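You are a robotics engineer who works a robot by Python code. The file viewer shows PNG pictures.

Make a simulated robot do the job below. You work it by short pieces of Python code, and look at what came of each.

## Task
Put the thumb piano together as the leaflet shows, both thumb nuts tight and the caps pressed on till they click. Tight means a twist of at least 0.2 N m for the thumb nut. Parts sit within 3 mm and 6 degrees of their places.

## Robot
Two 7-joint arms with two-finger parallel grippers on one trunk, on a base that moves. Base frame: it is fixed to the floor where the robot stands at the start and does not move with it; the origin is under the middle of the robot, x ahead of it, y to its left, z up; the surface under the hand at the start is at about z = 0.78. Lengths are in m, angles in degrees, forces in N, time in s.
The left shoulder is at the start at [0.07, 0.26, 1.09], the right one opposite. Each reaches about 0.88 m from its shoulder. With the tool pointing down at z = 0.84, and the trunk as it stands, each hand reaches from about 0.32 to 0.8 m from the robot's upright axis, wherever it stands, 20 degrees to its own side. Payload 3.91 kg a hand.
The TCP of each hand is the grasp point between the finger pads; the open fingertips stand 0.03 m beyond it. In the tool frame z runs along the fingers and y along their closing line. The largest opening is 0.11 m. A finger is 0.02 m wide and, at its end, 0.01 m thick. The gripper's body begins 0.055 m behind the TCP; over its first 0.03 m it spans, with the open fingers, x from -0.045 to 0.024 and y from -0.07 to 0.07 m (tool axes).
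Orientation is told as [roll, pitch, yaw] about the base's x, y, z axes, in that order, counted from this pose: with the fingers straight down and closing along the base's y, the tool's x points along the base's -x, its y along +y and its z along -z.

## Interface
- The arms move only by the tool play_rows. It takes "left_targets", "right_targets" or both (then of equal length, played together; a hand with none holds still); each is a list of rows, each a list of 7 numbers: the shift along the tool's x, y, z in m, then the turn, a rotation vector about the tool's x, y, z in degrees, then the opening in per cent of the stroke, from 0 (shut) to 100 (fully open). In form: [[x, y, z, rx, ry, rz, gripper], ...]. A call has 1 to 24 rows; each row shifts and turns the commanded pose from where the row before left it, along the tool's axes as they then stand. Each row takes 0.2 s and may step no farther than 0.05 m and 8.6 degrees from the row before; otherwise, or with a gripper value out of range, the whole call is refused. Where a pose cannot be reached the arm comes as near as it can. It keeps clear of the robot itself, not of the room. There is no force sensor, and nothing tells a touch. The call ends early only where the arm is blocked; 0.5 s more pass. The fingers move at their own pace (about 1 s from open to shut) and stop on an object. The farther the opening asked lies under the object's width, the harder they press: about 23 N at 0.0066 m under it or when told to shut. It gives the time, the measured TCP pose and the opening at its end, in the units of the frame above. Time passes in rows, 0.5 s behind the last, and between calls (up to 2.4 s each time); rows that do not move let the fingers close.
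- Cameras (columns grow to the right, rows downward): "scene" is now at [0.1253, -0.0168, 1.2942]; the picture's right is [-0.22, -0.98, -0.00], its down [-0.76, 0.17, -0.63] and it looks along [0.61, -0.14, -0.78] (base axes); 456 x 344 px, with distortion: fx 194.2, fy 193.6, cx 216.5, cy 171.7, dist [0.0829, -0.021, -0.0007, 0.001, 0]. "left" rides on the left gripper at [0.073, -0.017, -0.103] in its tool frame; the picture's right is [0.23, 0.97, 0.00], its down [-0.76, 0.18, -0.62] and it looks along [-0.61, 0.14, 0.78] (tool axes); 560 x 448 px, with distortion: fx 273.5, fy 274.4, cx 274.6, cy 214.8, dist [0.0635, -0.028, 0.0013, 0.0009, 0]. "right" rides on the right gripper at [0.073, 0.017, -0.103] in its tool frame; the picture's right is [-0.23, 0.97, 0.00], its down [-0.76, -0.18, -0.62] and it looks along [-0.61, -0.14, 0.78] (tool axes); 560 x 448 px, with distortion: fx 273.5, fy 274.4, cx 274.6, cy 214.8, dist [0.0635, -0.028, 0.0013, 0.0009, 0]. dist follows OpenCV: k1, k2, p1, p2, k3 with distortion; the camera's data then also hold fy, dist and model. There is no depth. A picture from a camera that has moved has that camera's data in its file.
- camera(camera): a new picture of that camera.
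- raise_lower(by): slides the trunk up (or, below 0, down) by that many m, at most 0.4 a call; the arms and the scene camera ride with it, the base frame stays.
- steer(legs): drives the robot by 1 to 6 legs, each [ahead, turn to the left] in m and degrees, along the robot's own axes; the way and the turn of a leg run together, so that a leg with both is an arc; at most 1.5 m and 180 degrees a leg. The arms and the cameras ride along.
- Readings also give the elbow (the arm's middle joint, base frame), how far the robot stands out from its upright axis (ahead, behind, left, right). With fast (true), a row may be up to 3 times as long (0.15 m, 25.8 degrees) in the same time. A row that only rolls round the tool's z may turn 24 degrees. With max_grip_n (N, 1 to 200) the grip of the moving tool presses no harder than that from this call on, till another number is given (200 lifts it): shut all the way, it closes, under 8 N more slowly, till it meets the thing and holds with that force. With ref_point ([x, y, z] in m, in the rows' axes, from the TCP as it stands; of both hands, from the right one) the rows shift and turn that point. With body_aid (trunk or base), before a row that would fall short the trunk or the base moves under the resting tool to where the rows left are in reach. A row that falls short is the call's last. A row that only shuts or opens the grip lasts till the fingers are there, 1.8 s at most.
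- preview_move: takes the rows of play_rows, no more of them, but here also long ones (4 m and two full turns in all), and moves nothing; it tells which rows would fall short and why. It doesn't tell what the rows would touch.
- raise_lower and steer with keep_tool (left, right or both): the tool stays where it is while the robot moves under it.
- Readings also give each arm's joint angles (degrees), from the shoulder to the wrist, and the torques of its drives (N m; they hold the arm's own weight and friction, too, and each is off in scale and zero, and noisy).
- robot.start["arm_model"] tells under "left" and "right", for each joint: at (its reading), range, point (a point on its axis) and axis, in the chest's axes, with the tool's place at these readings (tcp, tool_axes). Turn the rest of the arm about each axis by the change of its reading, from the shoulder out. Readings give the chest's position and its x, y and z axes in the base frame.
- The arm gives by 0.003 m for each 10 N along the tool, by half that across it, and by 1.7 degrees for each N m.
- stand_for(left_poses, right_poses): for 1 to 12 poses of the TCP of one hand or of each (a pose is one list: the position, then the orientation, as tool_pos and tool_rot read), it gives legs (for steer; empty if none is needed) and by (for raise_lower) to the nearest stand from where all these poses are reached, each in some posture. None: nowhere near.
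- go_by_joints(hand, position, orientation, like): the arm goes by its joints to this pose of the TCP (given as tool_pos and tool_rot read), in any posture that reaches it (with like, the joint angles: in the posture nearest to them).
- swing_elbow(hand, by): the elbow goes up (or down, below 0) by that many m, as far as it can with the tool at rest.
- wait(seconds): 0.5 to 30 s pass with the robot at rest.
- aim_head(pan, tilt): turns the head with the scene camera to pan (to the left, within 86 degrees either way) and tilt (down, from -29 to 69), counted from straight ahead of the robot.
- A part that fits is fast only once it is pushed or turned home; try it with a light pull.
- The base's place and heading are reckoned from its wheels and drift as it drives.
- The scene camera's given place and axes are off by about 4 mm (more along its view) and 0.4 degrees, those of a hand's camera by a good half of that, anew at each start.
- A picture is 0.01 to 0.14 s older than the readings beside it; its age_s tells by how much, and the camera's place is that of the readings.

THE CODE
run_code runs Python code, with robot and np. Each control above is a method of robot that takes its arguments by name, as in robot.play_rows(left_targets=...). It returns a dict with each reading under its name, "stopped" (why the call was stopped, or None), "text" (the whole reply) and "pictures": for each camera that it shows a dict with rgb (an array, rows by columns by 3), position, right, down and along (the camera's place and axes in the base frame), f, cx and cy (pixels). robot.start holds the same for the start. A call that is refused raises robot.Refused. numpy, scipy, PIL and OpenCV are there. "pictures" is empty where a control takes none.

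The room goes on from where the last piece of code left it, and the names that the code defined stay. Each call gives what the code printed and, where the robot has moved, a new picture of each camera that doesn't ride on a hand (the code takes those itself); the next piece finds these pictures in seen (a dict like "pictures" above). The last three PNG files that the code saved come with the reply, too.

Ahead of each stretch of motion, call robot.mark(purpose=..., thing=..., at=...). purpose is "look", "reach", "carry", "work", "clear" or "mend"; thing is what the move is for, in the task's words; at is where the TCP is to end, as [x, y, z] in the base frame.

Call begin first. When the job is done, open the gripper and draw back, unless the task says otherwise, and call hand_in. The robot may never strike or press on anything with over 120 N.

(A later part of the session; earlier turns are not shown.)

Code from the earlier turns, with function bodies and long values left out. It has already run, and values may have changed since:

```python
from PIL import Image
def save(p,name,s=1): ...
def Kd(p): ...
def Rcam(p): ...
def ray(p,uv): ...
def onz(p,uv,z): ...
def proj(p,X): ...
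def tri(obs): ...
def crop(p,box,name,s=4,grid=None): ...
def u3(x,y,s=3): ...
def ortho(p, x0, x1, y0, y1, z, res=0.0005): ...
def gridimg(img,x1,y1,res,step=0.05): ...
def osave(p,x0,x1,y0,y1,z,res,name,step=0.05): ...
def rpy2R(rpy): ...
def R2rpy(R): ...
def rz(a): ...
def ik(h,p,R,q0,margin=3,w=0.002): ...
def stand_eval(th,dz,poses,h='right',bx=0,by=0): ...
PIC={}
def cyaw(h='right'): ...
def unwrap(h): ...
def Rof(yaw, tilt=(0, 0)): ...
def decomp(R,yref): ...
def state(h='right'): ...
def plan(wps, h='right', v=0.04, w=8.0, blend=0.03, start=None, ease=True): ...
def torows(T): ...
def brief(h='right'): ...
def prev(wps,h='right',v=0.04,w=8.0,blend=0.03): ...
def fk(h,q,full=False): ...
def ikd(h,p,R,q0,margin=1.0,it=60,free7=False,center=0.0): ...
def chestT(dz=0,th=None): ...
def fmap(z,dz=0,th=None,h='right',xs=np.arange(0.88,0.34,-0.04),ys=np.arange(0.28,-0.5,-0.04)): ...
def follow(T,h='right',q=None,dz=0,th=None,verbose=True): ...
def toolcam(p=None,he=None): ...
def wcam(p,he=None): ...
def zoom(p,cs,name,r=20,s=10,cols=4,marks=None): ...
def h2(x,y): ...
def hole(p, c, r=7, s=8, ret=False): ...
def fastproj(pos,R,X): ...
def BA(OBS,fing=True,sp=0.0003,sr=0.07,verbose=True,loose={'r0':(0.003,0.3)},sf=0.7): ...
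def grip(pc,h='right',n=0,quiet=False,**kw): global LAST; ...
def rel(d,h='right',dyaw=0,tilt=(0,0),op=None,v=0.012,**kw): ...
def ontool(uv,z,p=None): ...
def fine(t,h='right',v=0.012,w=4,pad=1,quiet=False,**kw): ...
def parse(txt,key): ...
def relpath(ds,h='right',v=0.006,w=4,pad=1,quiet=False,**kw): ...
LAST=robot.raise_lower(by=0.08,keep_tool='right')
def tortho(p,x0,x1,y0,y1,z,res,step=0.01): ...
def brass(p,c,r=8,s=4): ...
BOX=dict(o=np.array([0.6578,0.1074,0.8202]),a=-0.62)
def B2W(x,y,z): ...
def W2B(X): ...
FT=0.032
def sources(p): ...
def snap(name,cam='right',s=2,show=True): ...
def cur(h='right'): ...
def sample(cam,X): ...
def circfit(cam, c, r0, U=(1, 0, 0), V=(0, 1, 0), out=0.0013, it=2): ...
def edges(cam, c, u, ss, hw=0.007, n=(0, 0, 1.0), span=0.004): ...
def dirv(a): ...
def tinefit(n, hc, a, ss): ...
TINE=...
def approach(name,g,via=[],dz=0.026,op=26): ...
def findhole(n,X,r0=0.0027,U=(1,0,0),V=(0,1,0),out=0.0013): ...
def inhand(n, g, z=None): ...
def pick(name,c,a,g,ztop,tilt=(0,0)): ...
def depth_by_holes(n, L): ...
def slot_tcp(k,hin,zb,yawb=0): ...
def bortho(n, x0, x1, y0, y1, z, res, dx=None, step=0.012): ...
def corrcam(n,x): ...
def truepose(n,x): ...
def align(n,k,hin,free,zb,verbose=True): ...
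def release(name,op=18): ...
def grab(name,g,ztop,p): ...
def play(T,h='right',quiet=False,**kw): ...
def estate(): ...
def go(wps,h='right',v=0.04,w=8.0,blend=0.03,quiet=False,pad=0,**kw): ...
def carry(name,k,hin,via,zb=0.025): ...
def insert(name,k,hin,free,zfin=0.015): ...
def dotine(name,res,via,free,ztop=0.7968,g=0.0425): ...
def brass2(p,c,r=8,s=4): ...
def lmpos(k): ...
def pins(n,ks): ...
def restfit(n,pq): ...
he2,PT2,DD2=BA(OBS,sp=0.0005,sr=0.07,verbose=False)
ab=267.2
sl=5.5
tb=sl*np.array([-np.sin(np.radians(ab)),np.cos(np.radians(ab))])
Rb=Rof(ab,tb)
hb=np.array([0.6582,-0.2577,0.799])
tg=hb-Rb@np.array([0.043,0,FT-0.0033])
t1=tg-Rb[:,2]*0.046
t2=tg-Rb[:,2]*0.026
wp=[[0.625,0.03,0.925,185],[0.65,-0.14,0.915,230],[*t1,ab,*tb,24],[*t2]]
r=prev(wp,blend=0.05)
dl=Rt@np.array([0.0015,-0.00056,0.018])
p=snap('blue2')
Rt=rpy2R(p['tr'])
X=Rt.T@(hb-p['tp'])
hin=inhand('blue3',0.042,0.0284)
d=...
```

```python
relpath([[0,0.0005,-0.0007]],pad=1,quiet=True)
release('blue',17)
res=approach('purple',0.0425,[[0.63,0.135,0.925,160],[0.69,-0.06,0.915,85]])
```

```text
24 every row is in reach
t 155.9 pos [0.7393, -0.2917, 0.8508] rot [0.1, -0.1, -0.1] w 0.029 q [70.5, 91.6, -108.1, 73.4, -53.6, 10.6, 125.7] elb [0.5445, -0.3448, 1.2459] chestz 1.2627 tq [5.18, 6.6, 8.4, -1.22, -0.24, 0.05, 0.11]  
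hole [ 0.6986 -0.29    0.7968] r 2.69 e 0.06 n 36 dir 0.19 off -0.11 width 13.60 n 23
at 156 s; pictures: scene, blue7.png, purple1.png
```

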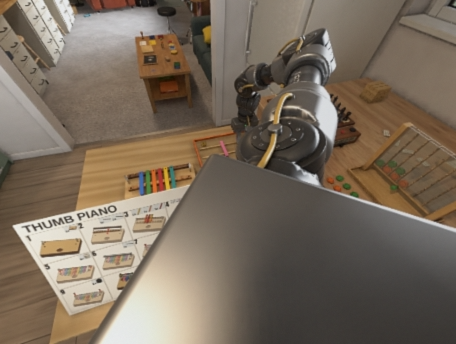

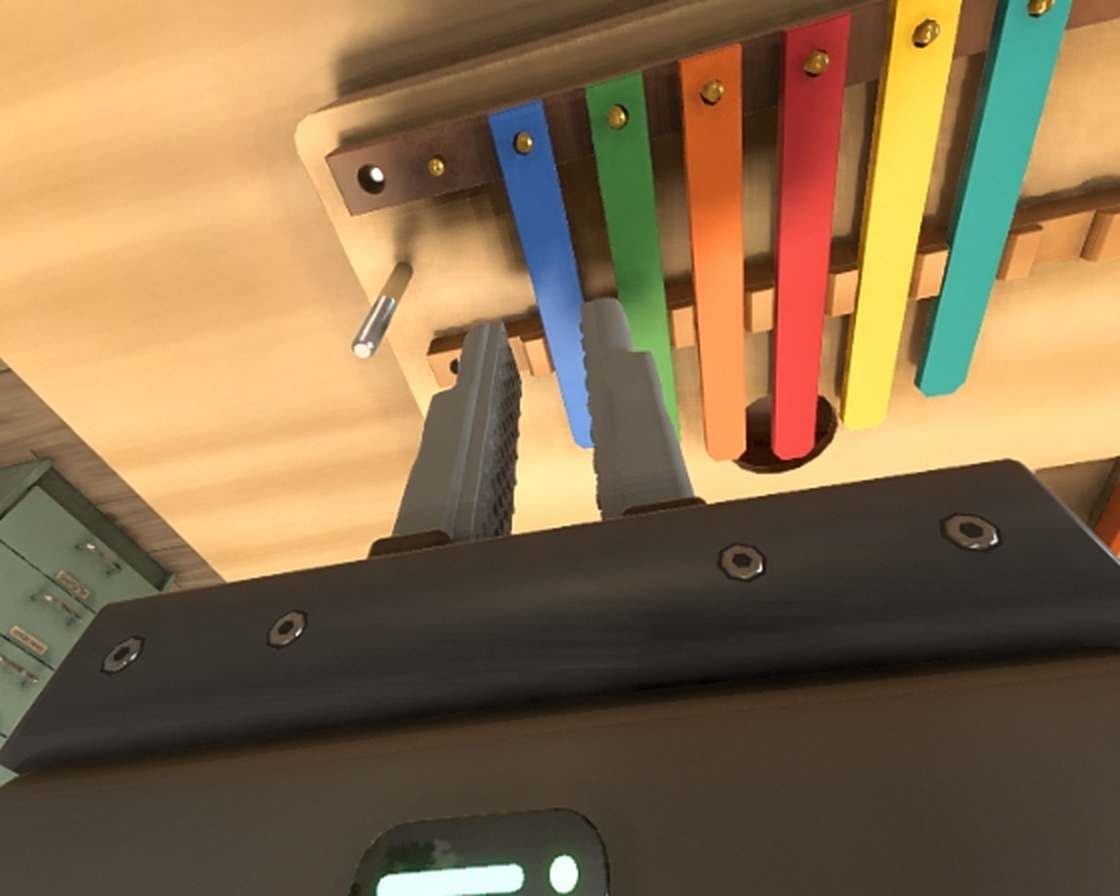

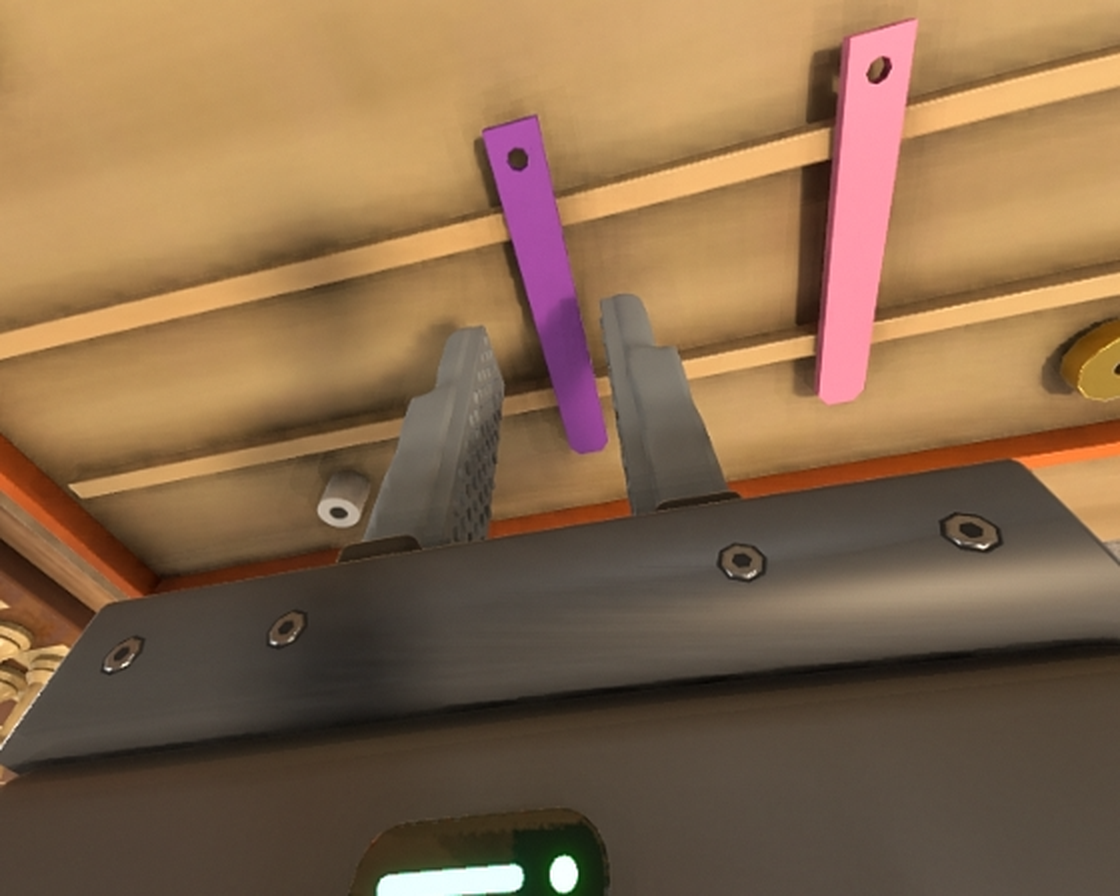

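```python
d=dotine('purple',res,[[0.68,-0.1,0.922,100]],[-4,-2,0,2,'hR'])
```

```text
at grasp [ 0.7414 -0.2897  0.8249] [0.09 0.06 0.28] err [ 0.2  0.2 -0.6] tq [5.22, 7.16, 7.49, -2.18, -0.1, 0.4, 0.11]
dz 0.64
w 0.0133
in hand: hole [43.13 -0.43 28.7 ] r 2.66 e 0.04 mid -0.02 slope 0.25 width 13.85
20 every row is in reach
in hand: hole [43.02 -0.33 28.7 ] r 2.63 e 0.06 mid 0.18 slope -0.03 width 14.35
fit [ 0.47  1.84  0.86 -0.14] rms 0.06 hole [-0.46  1.68 24.96] bridge [-63.46   2.36  25.  ] tip z 25.7 move [ 0.44 -1.73 -3.76] dyaw -0.06
fit [ 0.53  3.   -1.03  0.45] rms 0.49 hole [ 0.96  2.27 19.9 ] bridge [-62.04   2.42  19.93] tip z 20.6 move [-0.98 -1.95  1.3 ] dyaw -0.55
fit [ 1.07  2.99 -0.56  0.63] rms 0.09 hole [ 0.35 -0.13 20.41] bridge [-62.64   0.39  20.41] tip z 21.1 move [-0.35  0.19  0.79] dyaw -0.21
in hand: hole [43.09 -0.4  28.7 ] r 2.70 e 0.04 mid 0.26 slope 0.18 width 14.35
[12.66, 1.13, 10.03, 1.12, -0.26, 0.36, 0.11]
fit [ 1.18  3.73 -0.85 -0.1 ] rms 0.02 hole [ 0.03 -0.32 14.63] bridge [-62.96   0.96  14.64] tip z 15.3 move [-0.04 -0.14  0.37] dyaw 0.48
at 168 s; pictures: scene, purple6.png, a.png
```

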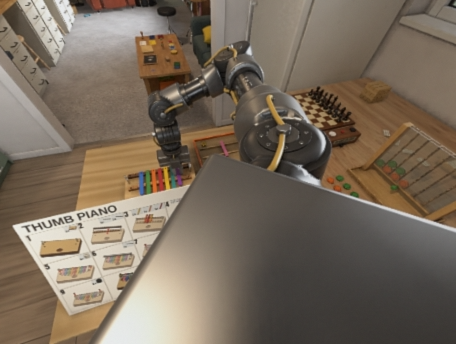

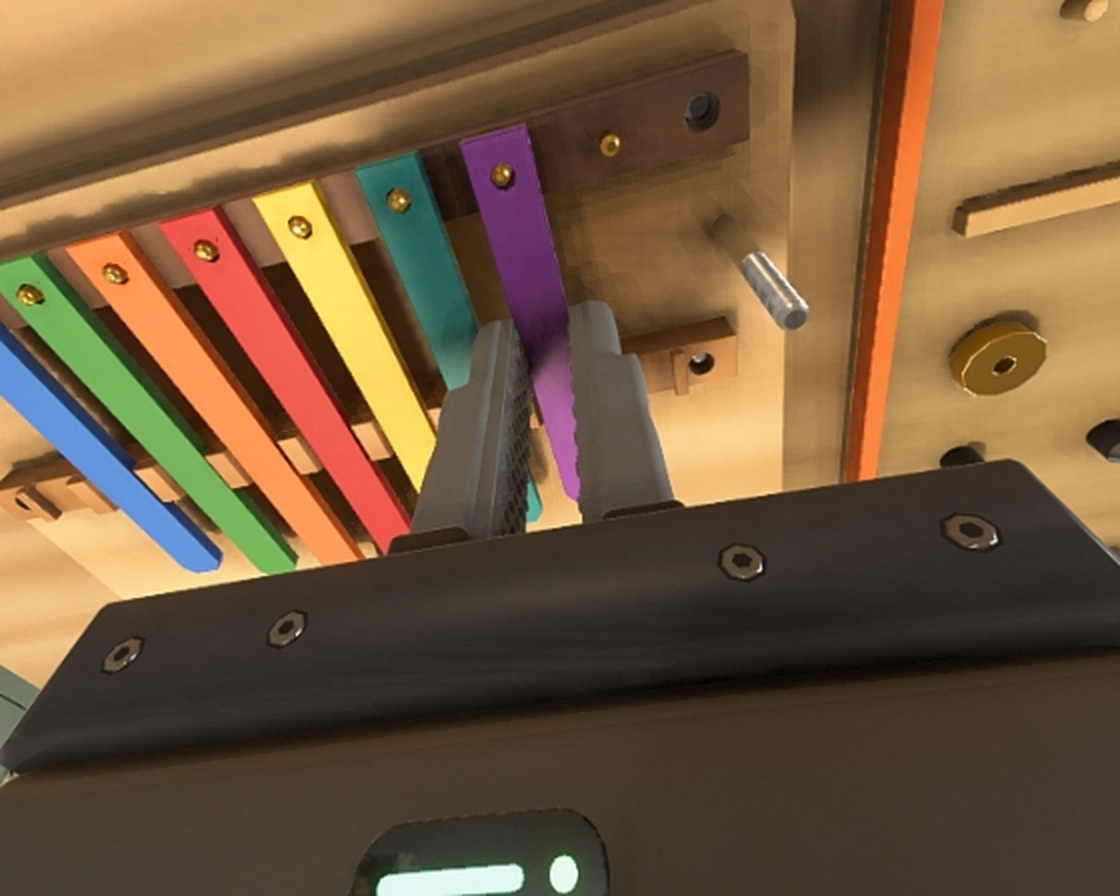

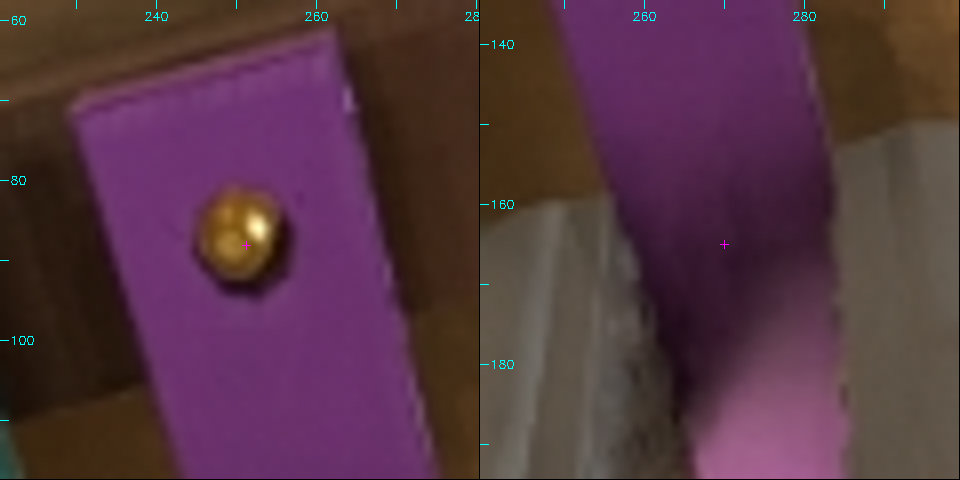

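```python
ims=[]
for n in ['L','teal7','purple4','purple5a','purple5b','purple6']:
    ims.append(gridimg(ortho(wcam(n),0.51,0.62,-0.135,-0.06,0.7945,0.00032),0.62,-0.06,0.00032,0.02))
    print(n,PIC[n]['tp'],PIC[n].get('tp_raw'),PIC[n]['chest'],list(pins(n,[-4,-2,0,2,'hR'])))
im2=[bortho(n,-0.075,0.02,-0.14,-0.065,0.012,0.00032) for n in ['L','teal7','purple4','purple5a','purple5b','purple6']]
a=np.hstack(ims);b=np.hstack(im2);w_=min(a.shape[1],b.shape[1])
Image.fromarray(np.vstack([a[:,:w_],b[:,:w_]])).save('a.png')
```

```text
L [0.6433 0.07   0.9257] None [0.0001 0.0005 1.1898] [-4, -2, 0, 2, 'hR']
teal7 [0.6188 0.0586 0.8959] [0.6187 0.0593 0.8954] [0.0009 0.0001 1.2634] [-4, -2, 0, 2, 'hR']
purple4 [0.6131 0.0359 0.877 ] [0.6122 0.0359 0.8768] [0.0008 0.0001 1.2632] [2]
purple5a [0.6145 0.035  0.8738] [0.6147 0.035  0.8733] [0.0011 0.0002 1.2632] [-2, 0, 2, 'hR']
purple5b [0.6133 0.0329 0.8739] [0.6127 0.0325 0.8737] [0.001  0.0001 1.2632] [2, 'hR']
purple6 [0.6129 0.0324 0.8684] [0.6121 0.0326 0.8685] [0.001  0.0001 1.2632] ['hR']
at 168 s; pictures: a.png
```

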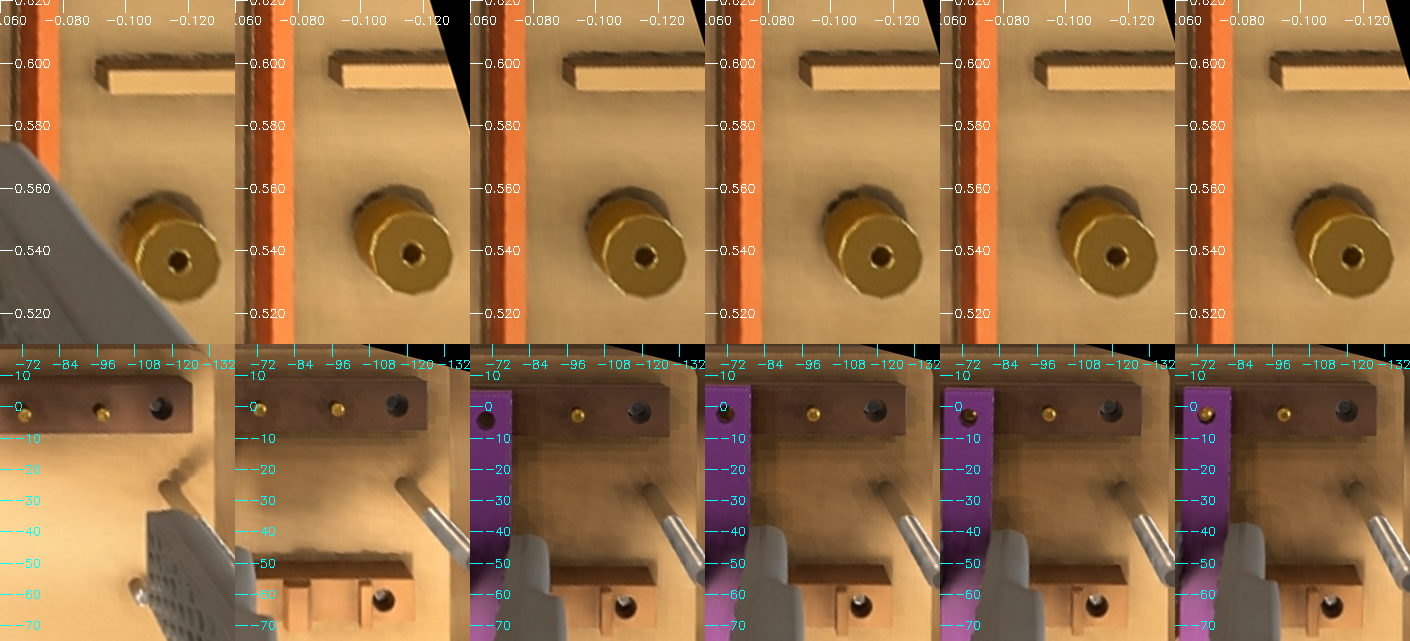

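```python
BOX0=dict(BOX)
BOX['o']=BOX0['o']+np.array([-0.0005,-0.003,0])
def show_fit(n,ks):
    pq=pins(n,ks);x,e=restfit(n,pq);print(n,list(pq),x.round(2),round(e,2));return x
for n,ks in [('blue6',[0,2,4,'hL']),('blue7',[0,2,3,4,'hL']),('purple4',[-4,-2,0,2,'hR']),('purple5a',[-4,-2,0,2,'hR']),('purple5b',[-4,-2,0,2,'hR']),('purple6',[-4,-3,-2,0,2,'hR'])]: show_fit(n,ks)
h4=inhand('purple5b',0.043)
align('purple6',-3,h4,[-4,-2,0,2,'hR'],0.016)
```

```text
blue6 [0, 2, 4, 'hL'] [-0.55 -2.67  0.42 -0.11] 0.53
blue7 [0, 2, 3, 4, 'hL'] [-0.9  -0.51  0.09  0.17] 0.33
purple4 [-4, -2, 0, 2, 'hR'] [ 0.78 -0.14 -0.39  0.39] 0.43
purple5a [-4, -2, 0, 2, 'hR'] [ 0.08 -0.05 -0.99  0.46] 0.47
purple5b [-4, -2, 0, 2, 'hR'] [ 0.28  0.26 -0.51  0.51] 0.44
purple6 [-4, -3, -2, 0, 'hR'] [ 0.27  0.4  -0.65  0.38] 0.42
in hand: hole [43.05 -0.32 28.7 ] r 2.66 e 0.05 mid 0.18 slope -0.04 width 14.35
fit [ 0.3   0.36 -0.67  0.37] rms 0.46 hole [-0.31 -0.35 14.81] bridge [-63.31   0.42  14.82] tip z 15.5 move [0.32 0.24 1.19] dyaw 0.02
at 168 s; pictures: none, as the robot has not moved
```

```python
BOX['a']=-1.15;BOX['o']=BOX['o']+np.array([0.0005,0.0001,0])
for n,ks in [('blue7',[0,2,3,4,'hL']),('purple5b',[-4,-2,0,2,'hR']),('purple6',[-4,-3,-2,0,2,'hR'])]: show_fit(n,ks)
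relpath([[0,0,0.0013]],pad=1,quiet=True)
snap('purple6b',show=False);align('purple6b',-3,h4,[-4,-2,0,2,'hR'],0.016)
```

```text
blue7 [0, 2, 3, 4, 'hL'] [ 0.3  -0.15  0.08 -0.19] 0.28
purple5b [-4, -2, 0, 2, 'hR'] [ 0.13  0.76 -0.51 -0.01] 0.43
purple6 [-4, -3, -2, 0, 'hR'] [ 0.11  0.86 -0.61 -0.08] 0.41
fit [ 0.18  0.54 -0.86 -0.1 ] rms 0.42 hole [-0.17 -0.31 16.37] bridge [-63.16   0.41  16.44] tip z 17.1 move [ 0.17  0.23 -0.37] dyaw -0.03
at 168 s; pictures: scene
```

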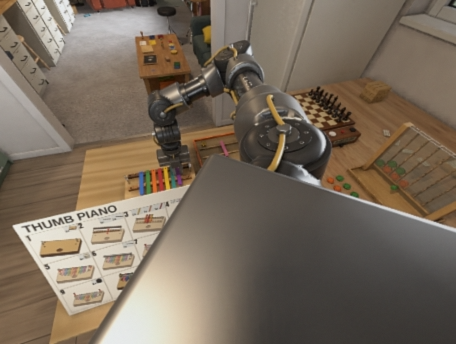

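```python
release('purple',17)
show_fit('purple7',[-4,-3,-2,0,2,'hR'])
res=approach('pink',0.044,[[0.625,0.02,0.93,170],[0.69,-0.09,0.915,85]])
```

```text
purple7 [-4, -3, -2, 0, 2, 'hR'] [ 0.22  0.66 -1.03 -0.12] 0.38
24 every row is in reach
t 175.2 pos [0.7435, -0.2032, 0.8506] rot [0.0, 0.1, 0.0] w 0.0279 q [67.1, 85.0, -98.7, 77.5, -58.9, 4.5, 134.2] elb [0.5689, -0.3067, 1.2372] chestz 1.2655 tq [7.2, 7.45, 9.55, -0.6, -0.13, 0.18, 0.17]  
hole [ 0.7006 -0.2044  0.7968] r 2.59 e 0.05 n 36 dir 0.07 off -0.01 width 14.05 n 21
at 175 s; pictures: scene, purple7.png, pink1.png
```

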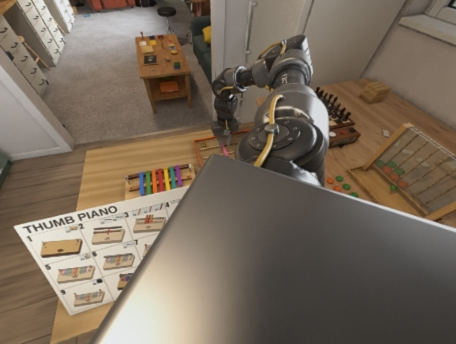

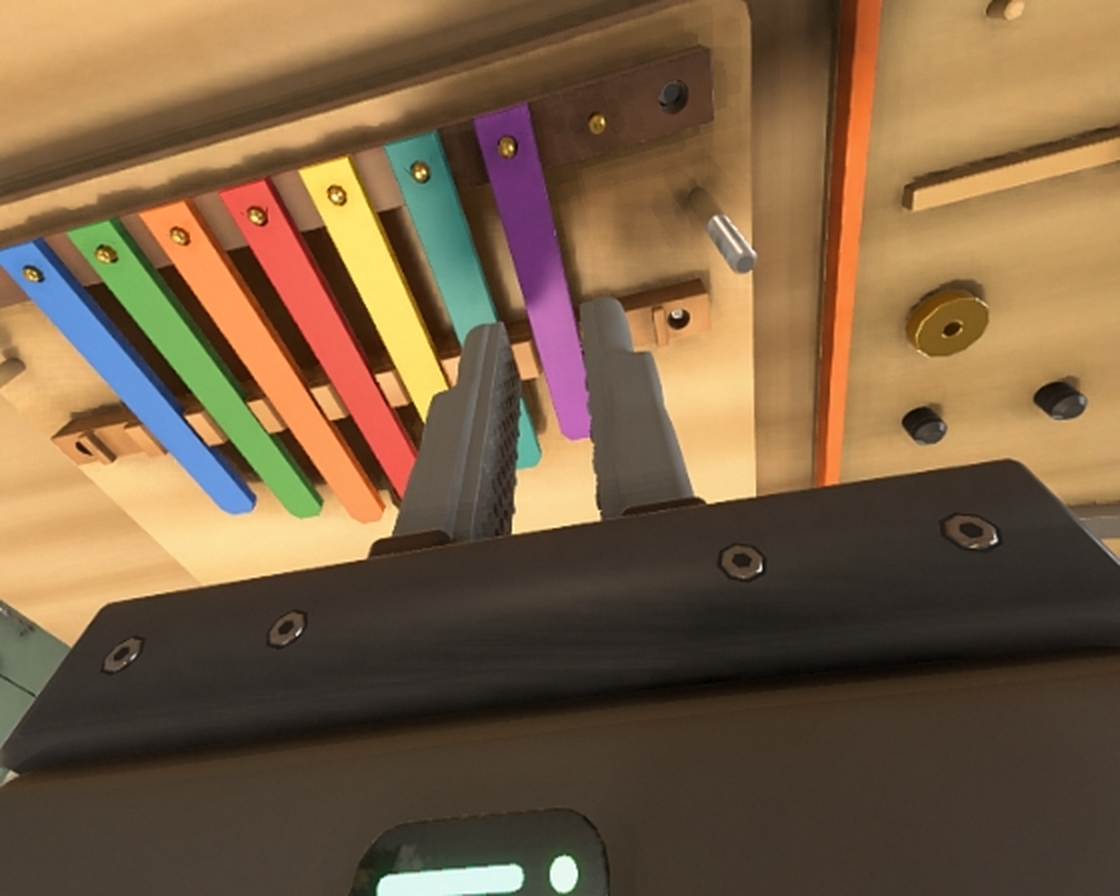

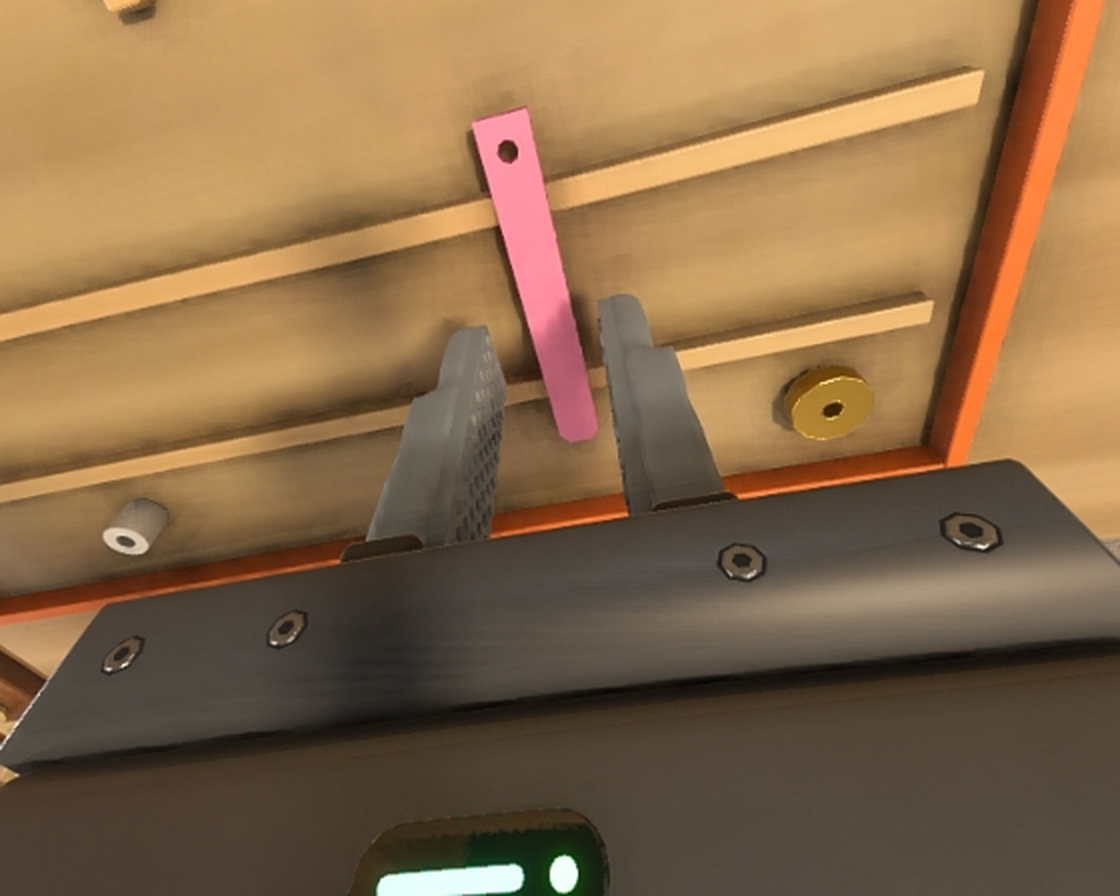

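```python
_pins1=pins
def pins(n,ks):
    best=_pins1(n,ks)
    if len(best)>=min(len(ks),4): return best
    o=BOX['o'].copy()
    for dx,dy in [(0,.002),(0,-.002),(.002,0),(-.002,0)]:
        BOX['o']=o+[dx,dy,0]
        try: q=_pins1(n,ks)
        except Exception: q={}
        if len(q)>len(best): best=q
    BOX['o']=o;return best
insert.__defaults__=(0.0159,)
d=dotine('pink',res,[[0.68,-0.03,0.922,85]],[0,2,3,'hL'],g=0.044)
```

```text
at grasp [ 0.7446 -0.2044  0.8258] [-0.05  0.13  0.05] err [-0.  -0.1  0.3] tq [7.52, 8.36, 8.08, -0.49, -0.12, 0.14, 0.2]
dz -0.28
w 0.0132
in hand: hole [44.49 -0.22 28.7 ] r 2.60 e 0.05 mid -0.02 slope -0.06 width 14.08
20 every row is in reach
in hand: hole [44.43 -0.2  28.7 ] r 2.57 e 0.04 mid 0.18 slope 0.19 width 14.35
fit [ 0.5  -0.1   0.56 -0.12] rms 0.41 hole [-0.22 -0.51 25.24] bridge [-63.22  -0.24  24.99] tip z 25.8 move [ 0.23  0.74 -4.04] dyaw -0.44
in hand: hole [44.43 -0.19 28.7 ] r 2.59 e 0.05 mid 0.1 slope -0.01 width 14.35
[17.62, -1.48, 9.26, -0.04, -0.06, 0.11, 0.19]
fit [-0.17  0.38  0.61 -0.06] rms 0.42 hole [ 0.37  0.26 17.13] bridge [-62.62   1.13  16.9 ] tip z 17.7 move [-0.38 -0.44 -1.23] dyaw 0.11
at 185 s; pictures: scene, pink6.png, a.png
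```

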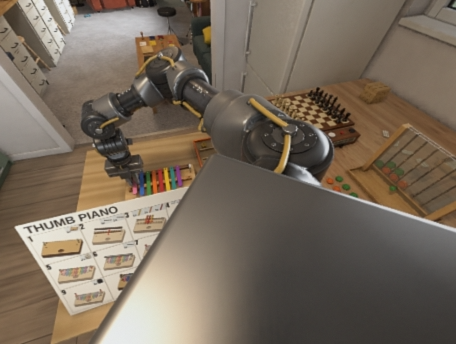

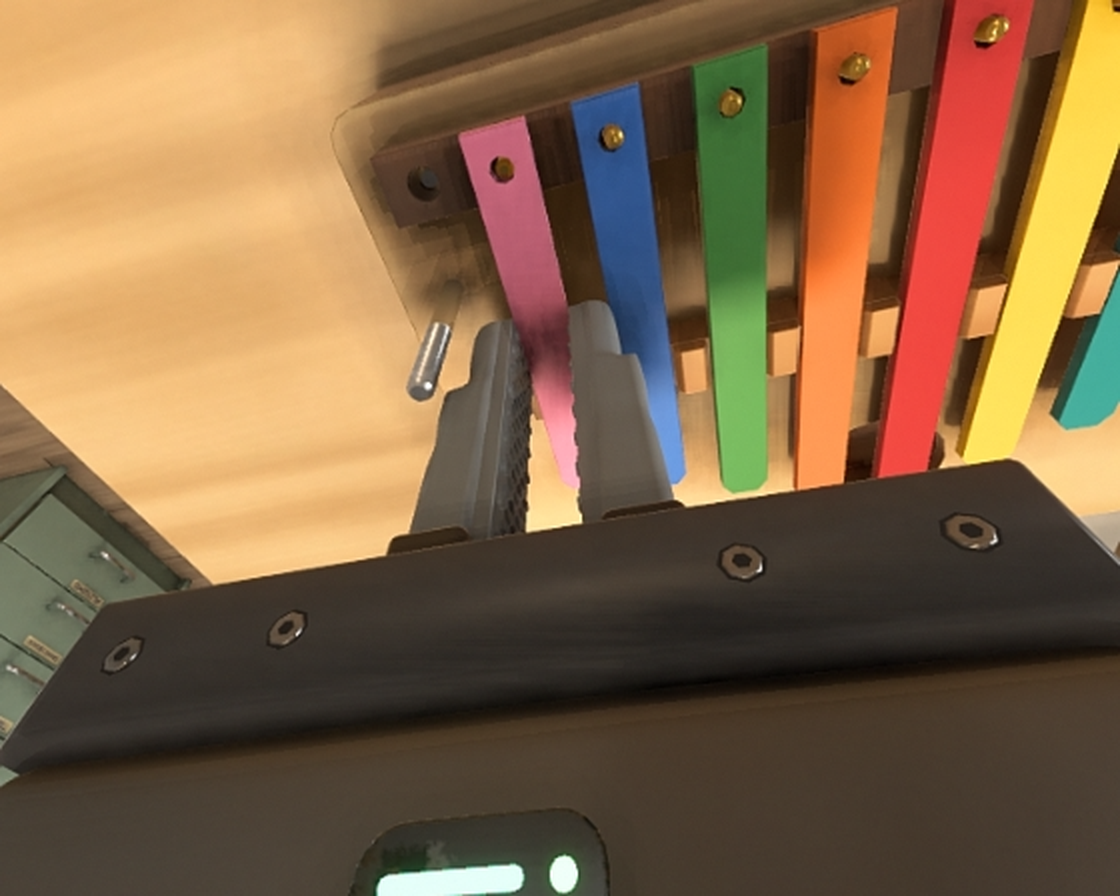

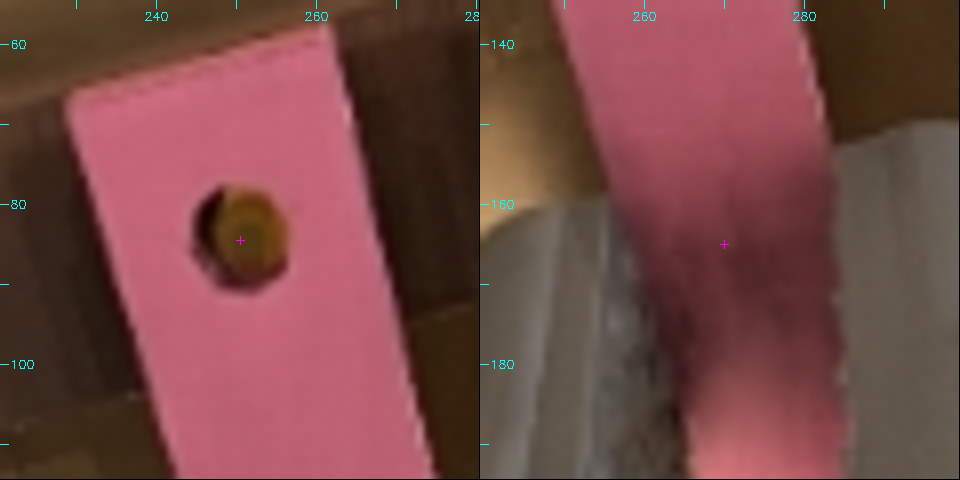

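```python
relpath([[-0.0002,-0.0003,-0.0005]],pad=1,quiet=True)
release('pink',17)
show_fit('pink7',[0,2,3,4,'hL'])
TINE['white']=([0.5422,-0.3665,0.7888],-5.8,-4)
res=approach('white',0.044,[[0.617,0.17,0.925,170],[0.63,-0.1,0.92,85]])
```

```text
pink7 [2, 3, 4, 'hL'] [ 0.4   0.44  0.78 -0.25] 0.34
20 every row is in reach
t 193.0 pos [0.5866, -0.3716, 0.844] rot [0.0, 0.1, -5.6] w 0.0289 q [95.9, 119.2, -126.6, 96.9, -59.1, -6.4, 122.7] elb [0.4061, -0.4553, 1.2338] chestz 1.2682 tq [-3.37, -3.7, 9.76, 1.14, -0.28, 0.11, 0.18]  
hole [ 0.5432 -0.3664  0.7888] r 2.62 e 0.03 n 36 dir -6.33 off -0.00 width 14.10 n 19
at 193 s; pictures: scene, pink7.png, white1.png
```

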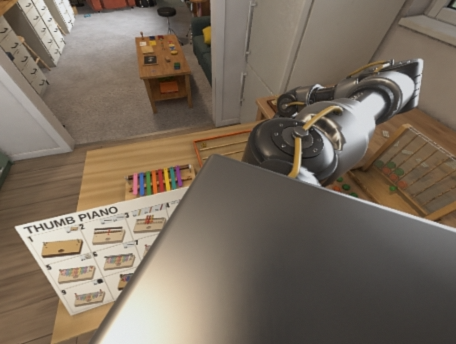

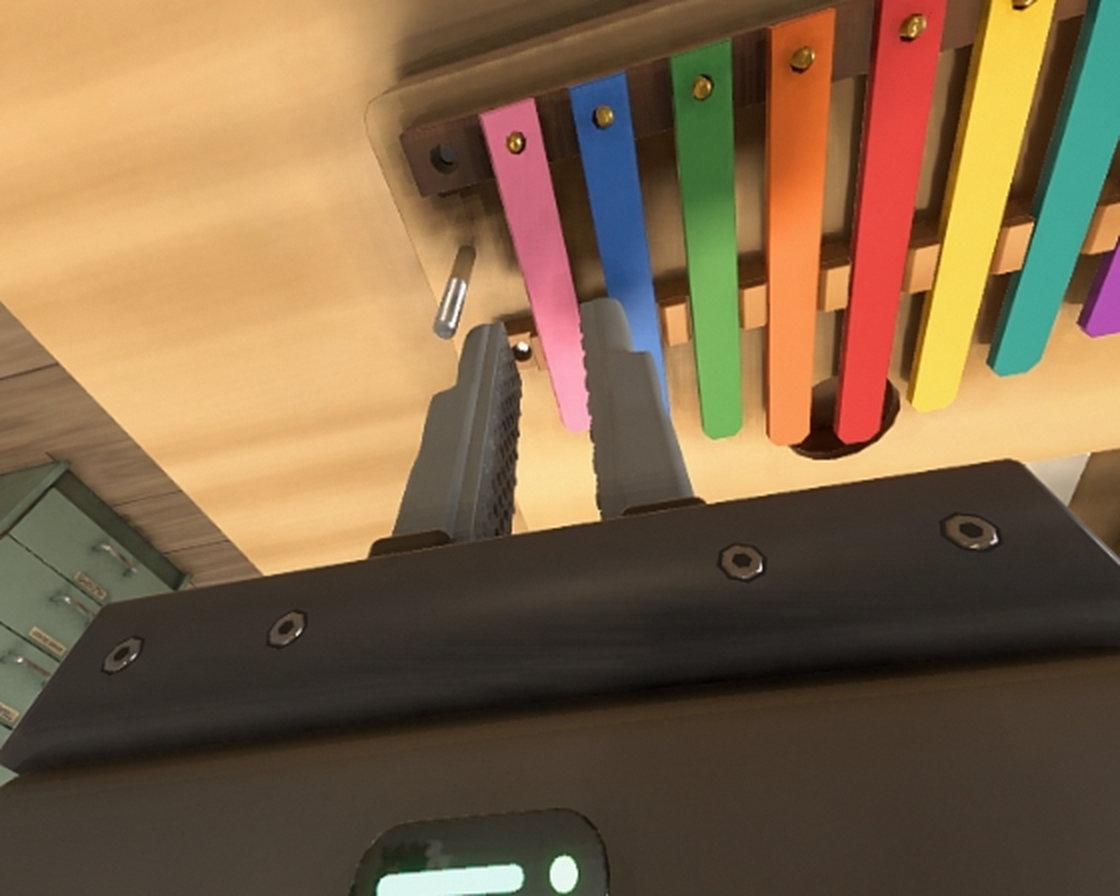

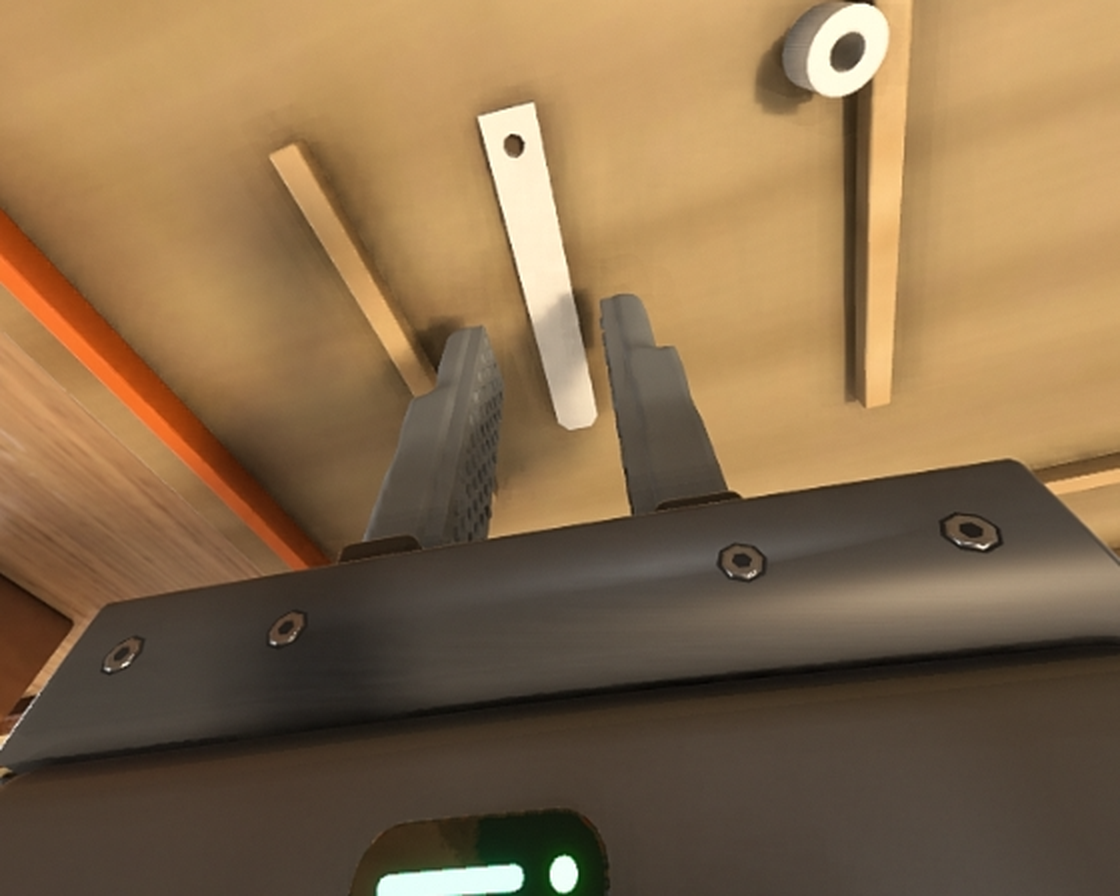

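```python
d=dotine('white',res,[[0.6,-0.16,0.925,110],[0.606,-0.04,0.928,175]],[-3,-2,0,'hR'],ztop=0.7888,g=0.0435)
```

```text
at grasp [ 0.5858 -0.3707  0.8185] [ 0.02 -0.14 -6.44] err [-0.7  0.5  1. ] tq [-2.98, -4.34, 9.63, 0.59, -0.32, 0.3, 0.16]
dz -1.03
w 0.0128
in hand: hole [42.92 -0.41 28.7 ] r 2.61 e 0.03 mid 0.04 slope 0.03 width 14.23
20 every row is in reach
in hand: hole [42.86 -0.36 28.7 ] r 2.59 e 0.05 mid 0.15 slope -0.03 width 14.50
fit [-0.32  0.51  0.19  0.01] rms 0.59 hole [ 0.39  1.86 23.54] bridge [-62.6    2.81  23.71] tip z 24.4 move [-0.43 -2.09 -2.34] dyaw 0.19
fit [-0.    0.65  0.49 -0.02] rms 0.60 hole [ 0.56  0.91 21.83] bridge [-62.44   1.33  22.11] tip z 22.7 move [-0.58 -0.78 -0.63] dyaw -0.30
in hand: hole [42.88 -0.37 28.7 ] r 2.60 e 0.05 mid 0.13 slope 0.0 width 14.50
[10.55, 1.42, 8.22, 1.93, -0.52, 0.23, 0.14]
fit [-0.3   0.5   0.01 -0.1 ] rms 0.52 hole [-0.13 -0.67 17.85] bridge [-63.12   0.26  17.82] tip z 18.5 move [ 0.14  0.45 -1.95] dyaw 0.16
at 204 s; pictures: scene, white6.png, a.png
```

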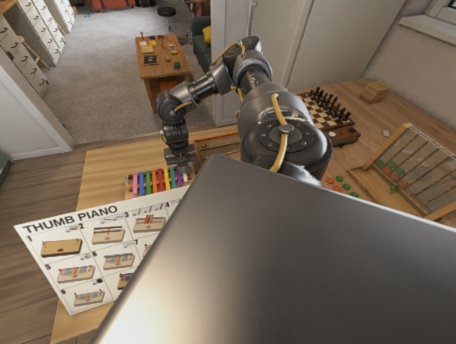

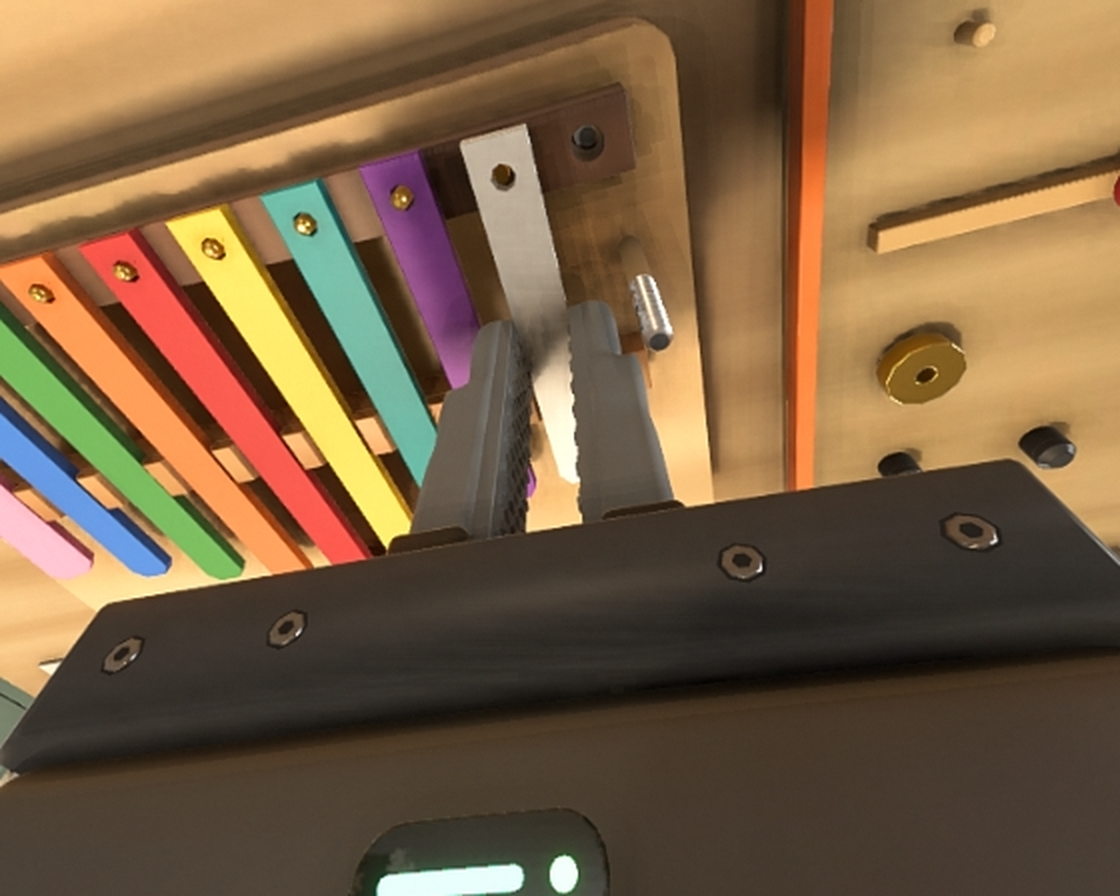

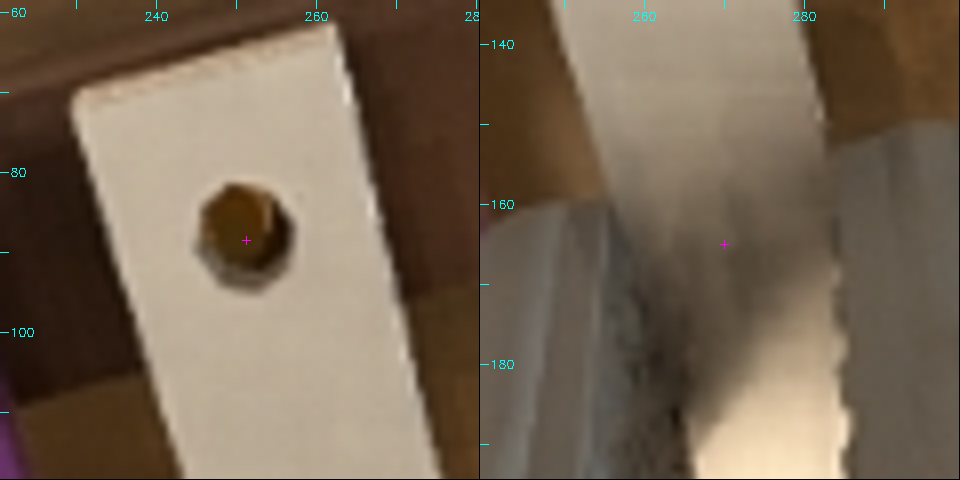

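```python
h4=inhand('white6',0.043)
relpath([[0,0.0008,0.0002]],pad=2)
snap('white6b');align('white6b',-4,h4,[-3,-2,0,'hR'],0.016);inhand('white6b',0.043)
zoom('white6b',[proj(toolcam(),h4),(320,170)],'a.png',r=30,s=8)
```

```text
in hand: hole [42.88 -0.37 28.7 ] r 2.60 e 0.05 mid 0.13 slope 0.0 width 14.50
t 204.9 pos [0.613, 0.0075, 0.8692] rot [-0.1, -0.2, 178.1] w 0.0128 q [81.4, 68.5, -107.3, 109.0, -66.9, -10.8, 1.0] elb [0.6123, -0.2074, 1.2282] chestz 1.2645 tq [12.11, 0.44, 10.41, 1.79, -0.2, 0.19, 0.22]  
   err [-0.2 -1.7 -1.7] [-0.01 -0.02  0.23]
fit [-0.33  1.41  0.17 -0.18] rms 0.34 hole [-0.05 -0.33 16.09] bridge [-63.04   0.76  16.33] tip z 17.0 move [ 0.05  0.   -0.09] dyaw 0.31
in hand: hole [42.88 -0.37 28.7 ] r 2.61 e 0.05 mid 0.11 slope -0.02 width 14.50
at 205 s; pictures: scene, white6b.png, a.png
```

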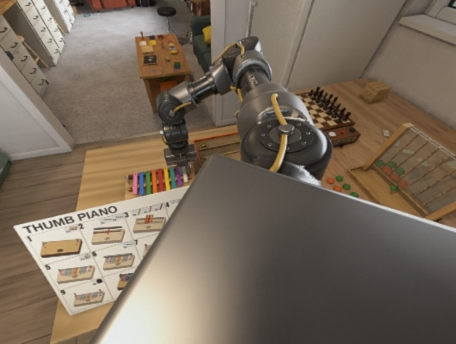

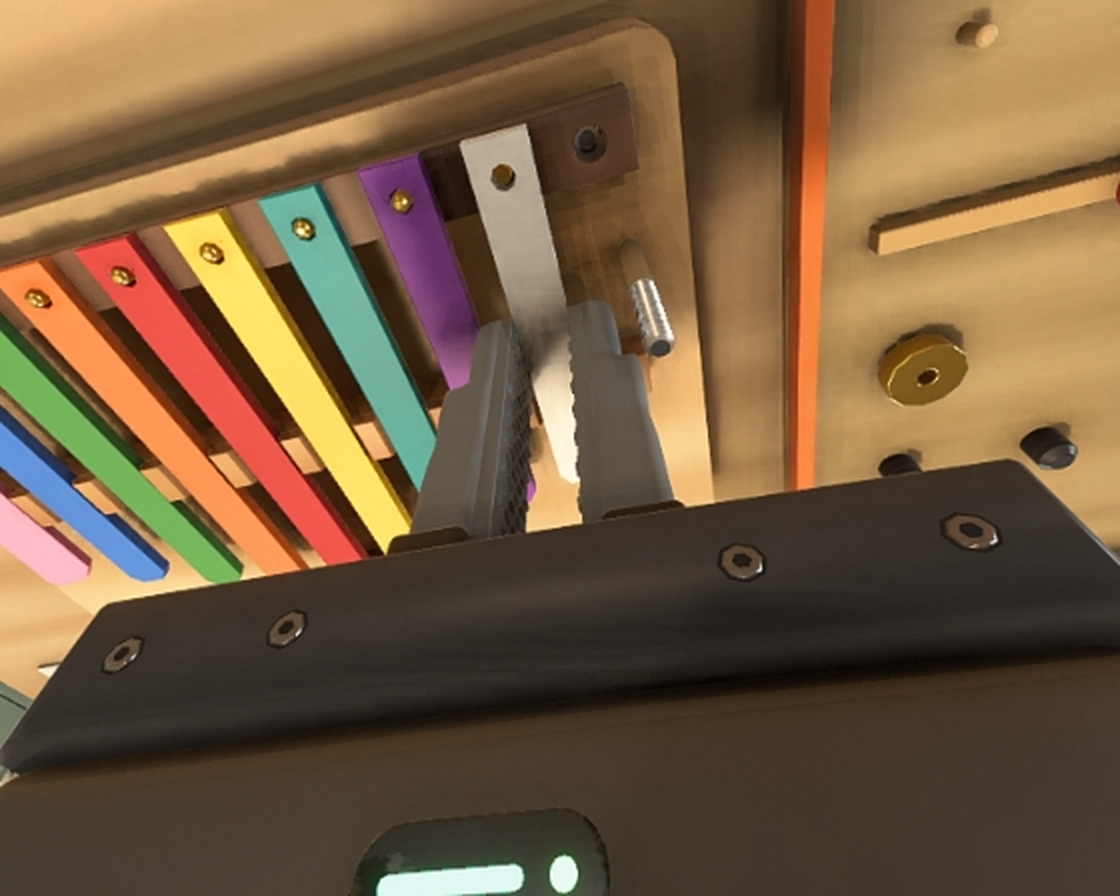

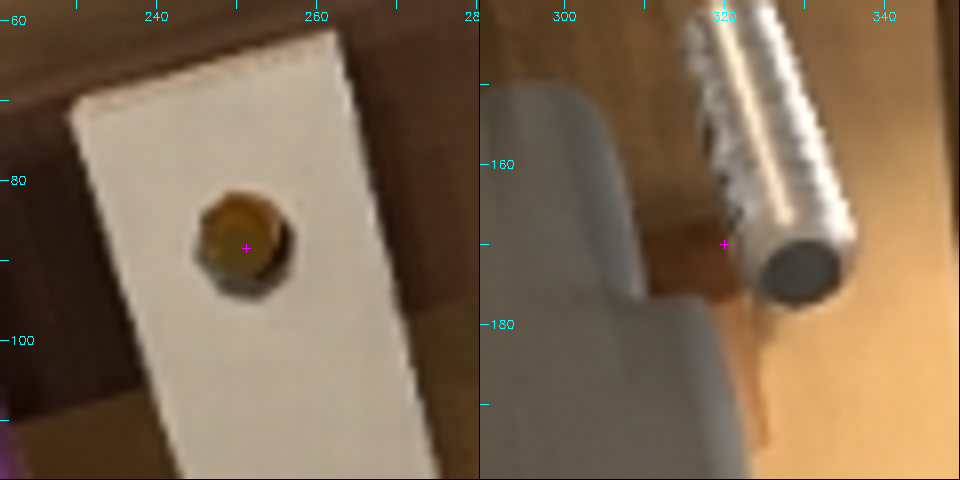

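```python
release('white',17)
show_fit('white7',[-4,-3,-2,0,2,'hR'])
def reach(name,thing,c,zg,yaw,op,via,dz=0.028):
    robot.mark(purpose='reach',thing=thing,at=[c[0],c[1],zg])
    wp=via+[[c[0],c[1],zg+dz+0.02,yaw,0,0,op],[c[0],c[1],zg+dz]]
    r=prev(wp,blend=0.05)
    if 'every row' in r['text']:
        go(wp,blend=0.05,pad=1);snap(name+'1');return True
reach('spA','spacer',PT2['sp1'],0.794+FT,268,27,[[0.61,0.0,0.93,182],[0.585,-0.13,0.92,225]])
def ring(n,X,r0,rout=None):
    w=wcam(n);o=findhole(n,np.array(X,float),r0);c=onz(w,o[0],X[2]);print(n,'hole',c,'r %.2f e %.2f n %d'%o[1:]);return c
c=ring('spA1',[0.5471,-0.2926,0.8008],0.0035)
```

```text
white7 [-3, -2, 0, 2, 'hR'] [-0.42  1.22  0.05 -0.21] 0.3
14 every row is in reach
t 210.9 pos [0.5449, -0.2935, 0.8558] rot [0.2, -0.1, -92.0] w 0.0302 q [82.7, 114.5, -122.0, 116.7, -53.3, -13.6, -131.0] elb [0.4284, -0.4422, 1.2631] chestz 1.2633 tq [-2.28, 1.16, 8.32, 1.72, -0.23, 0.33, 0.16]  
spA1 hole [ 0.547  -0.2937  0.8008] r 3.48 e 0.03 n 36
at 211 s; pictures: scene, white7.png, spA1.png
```

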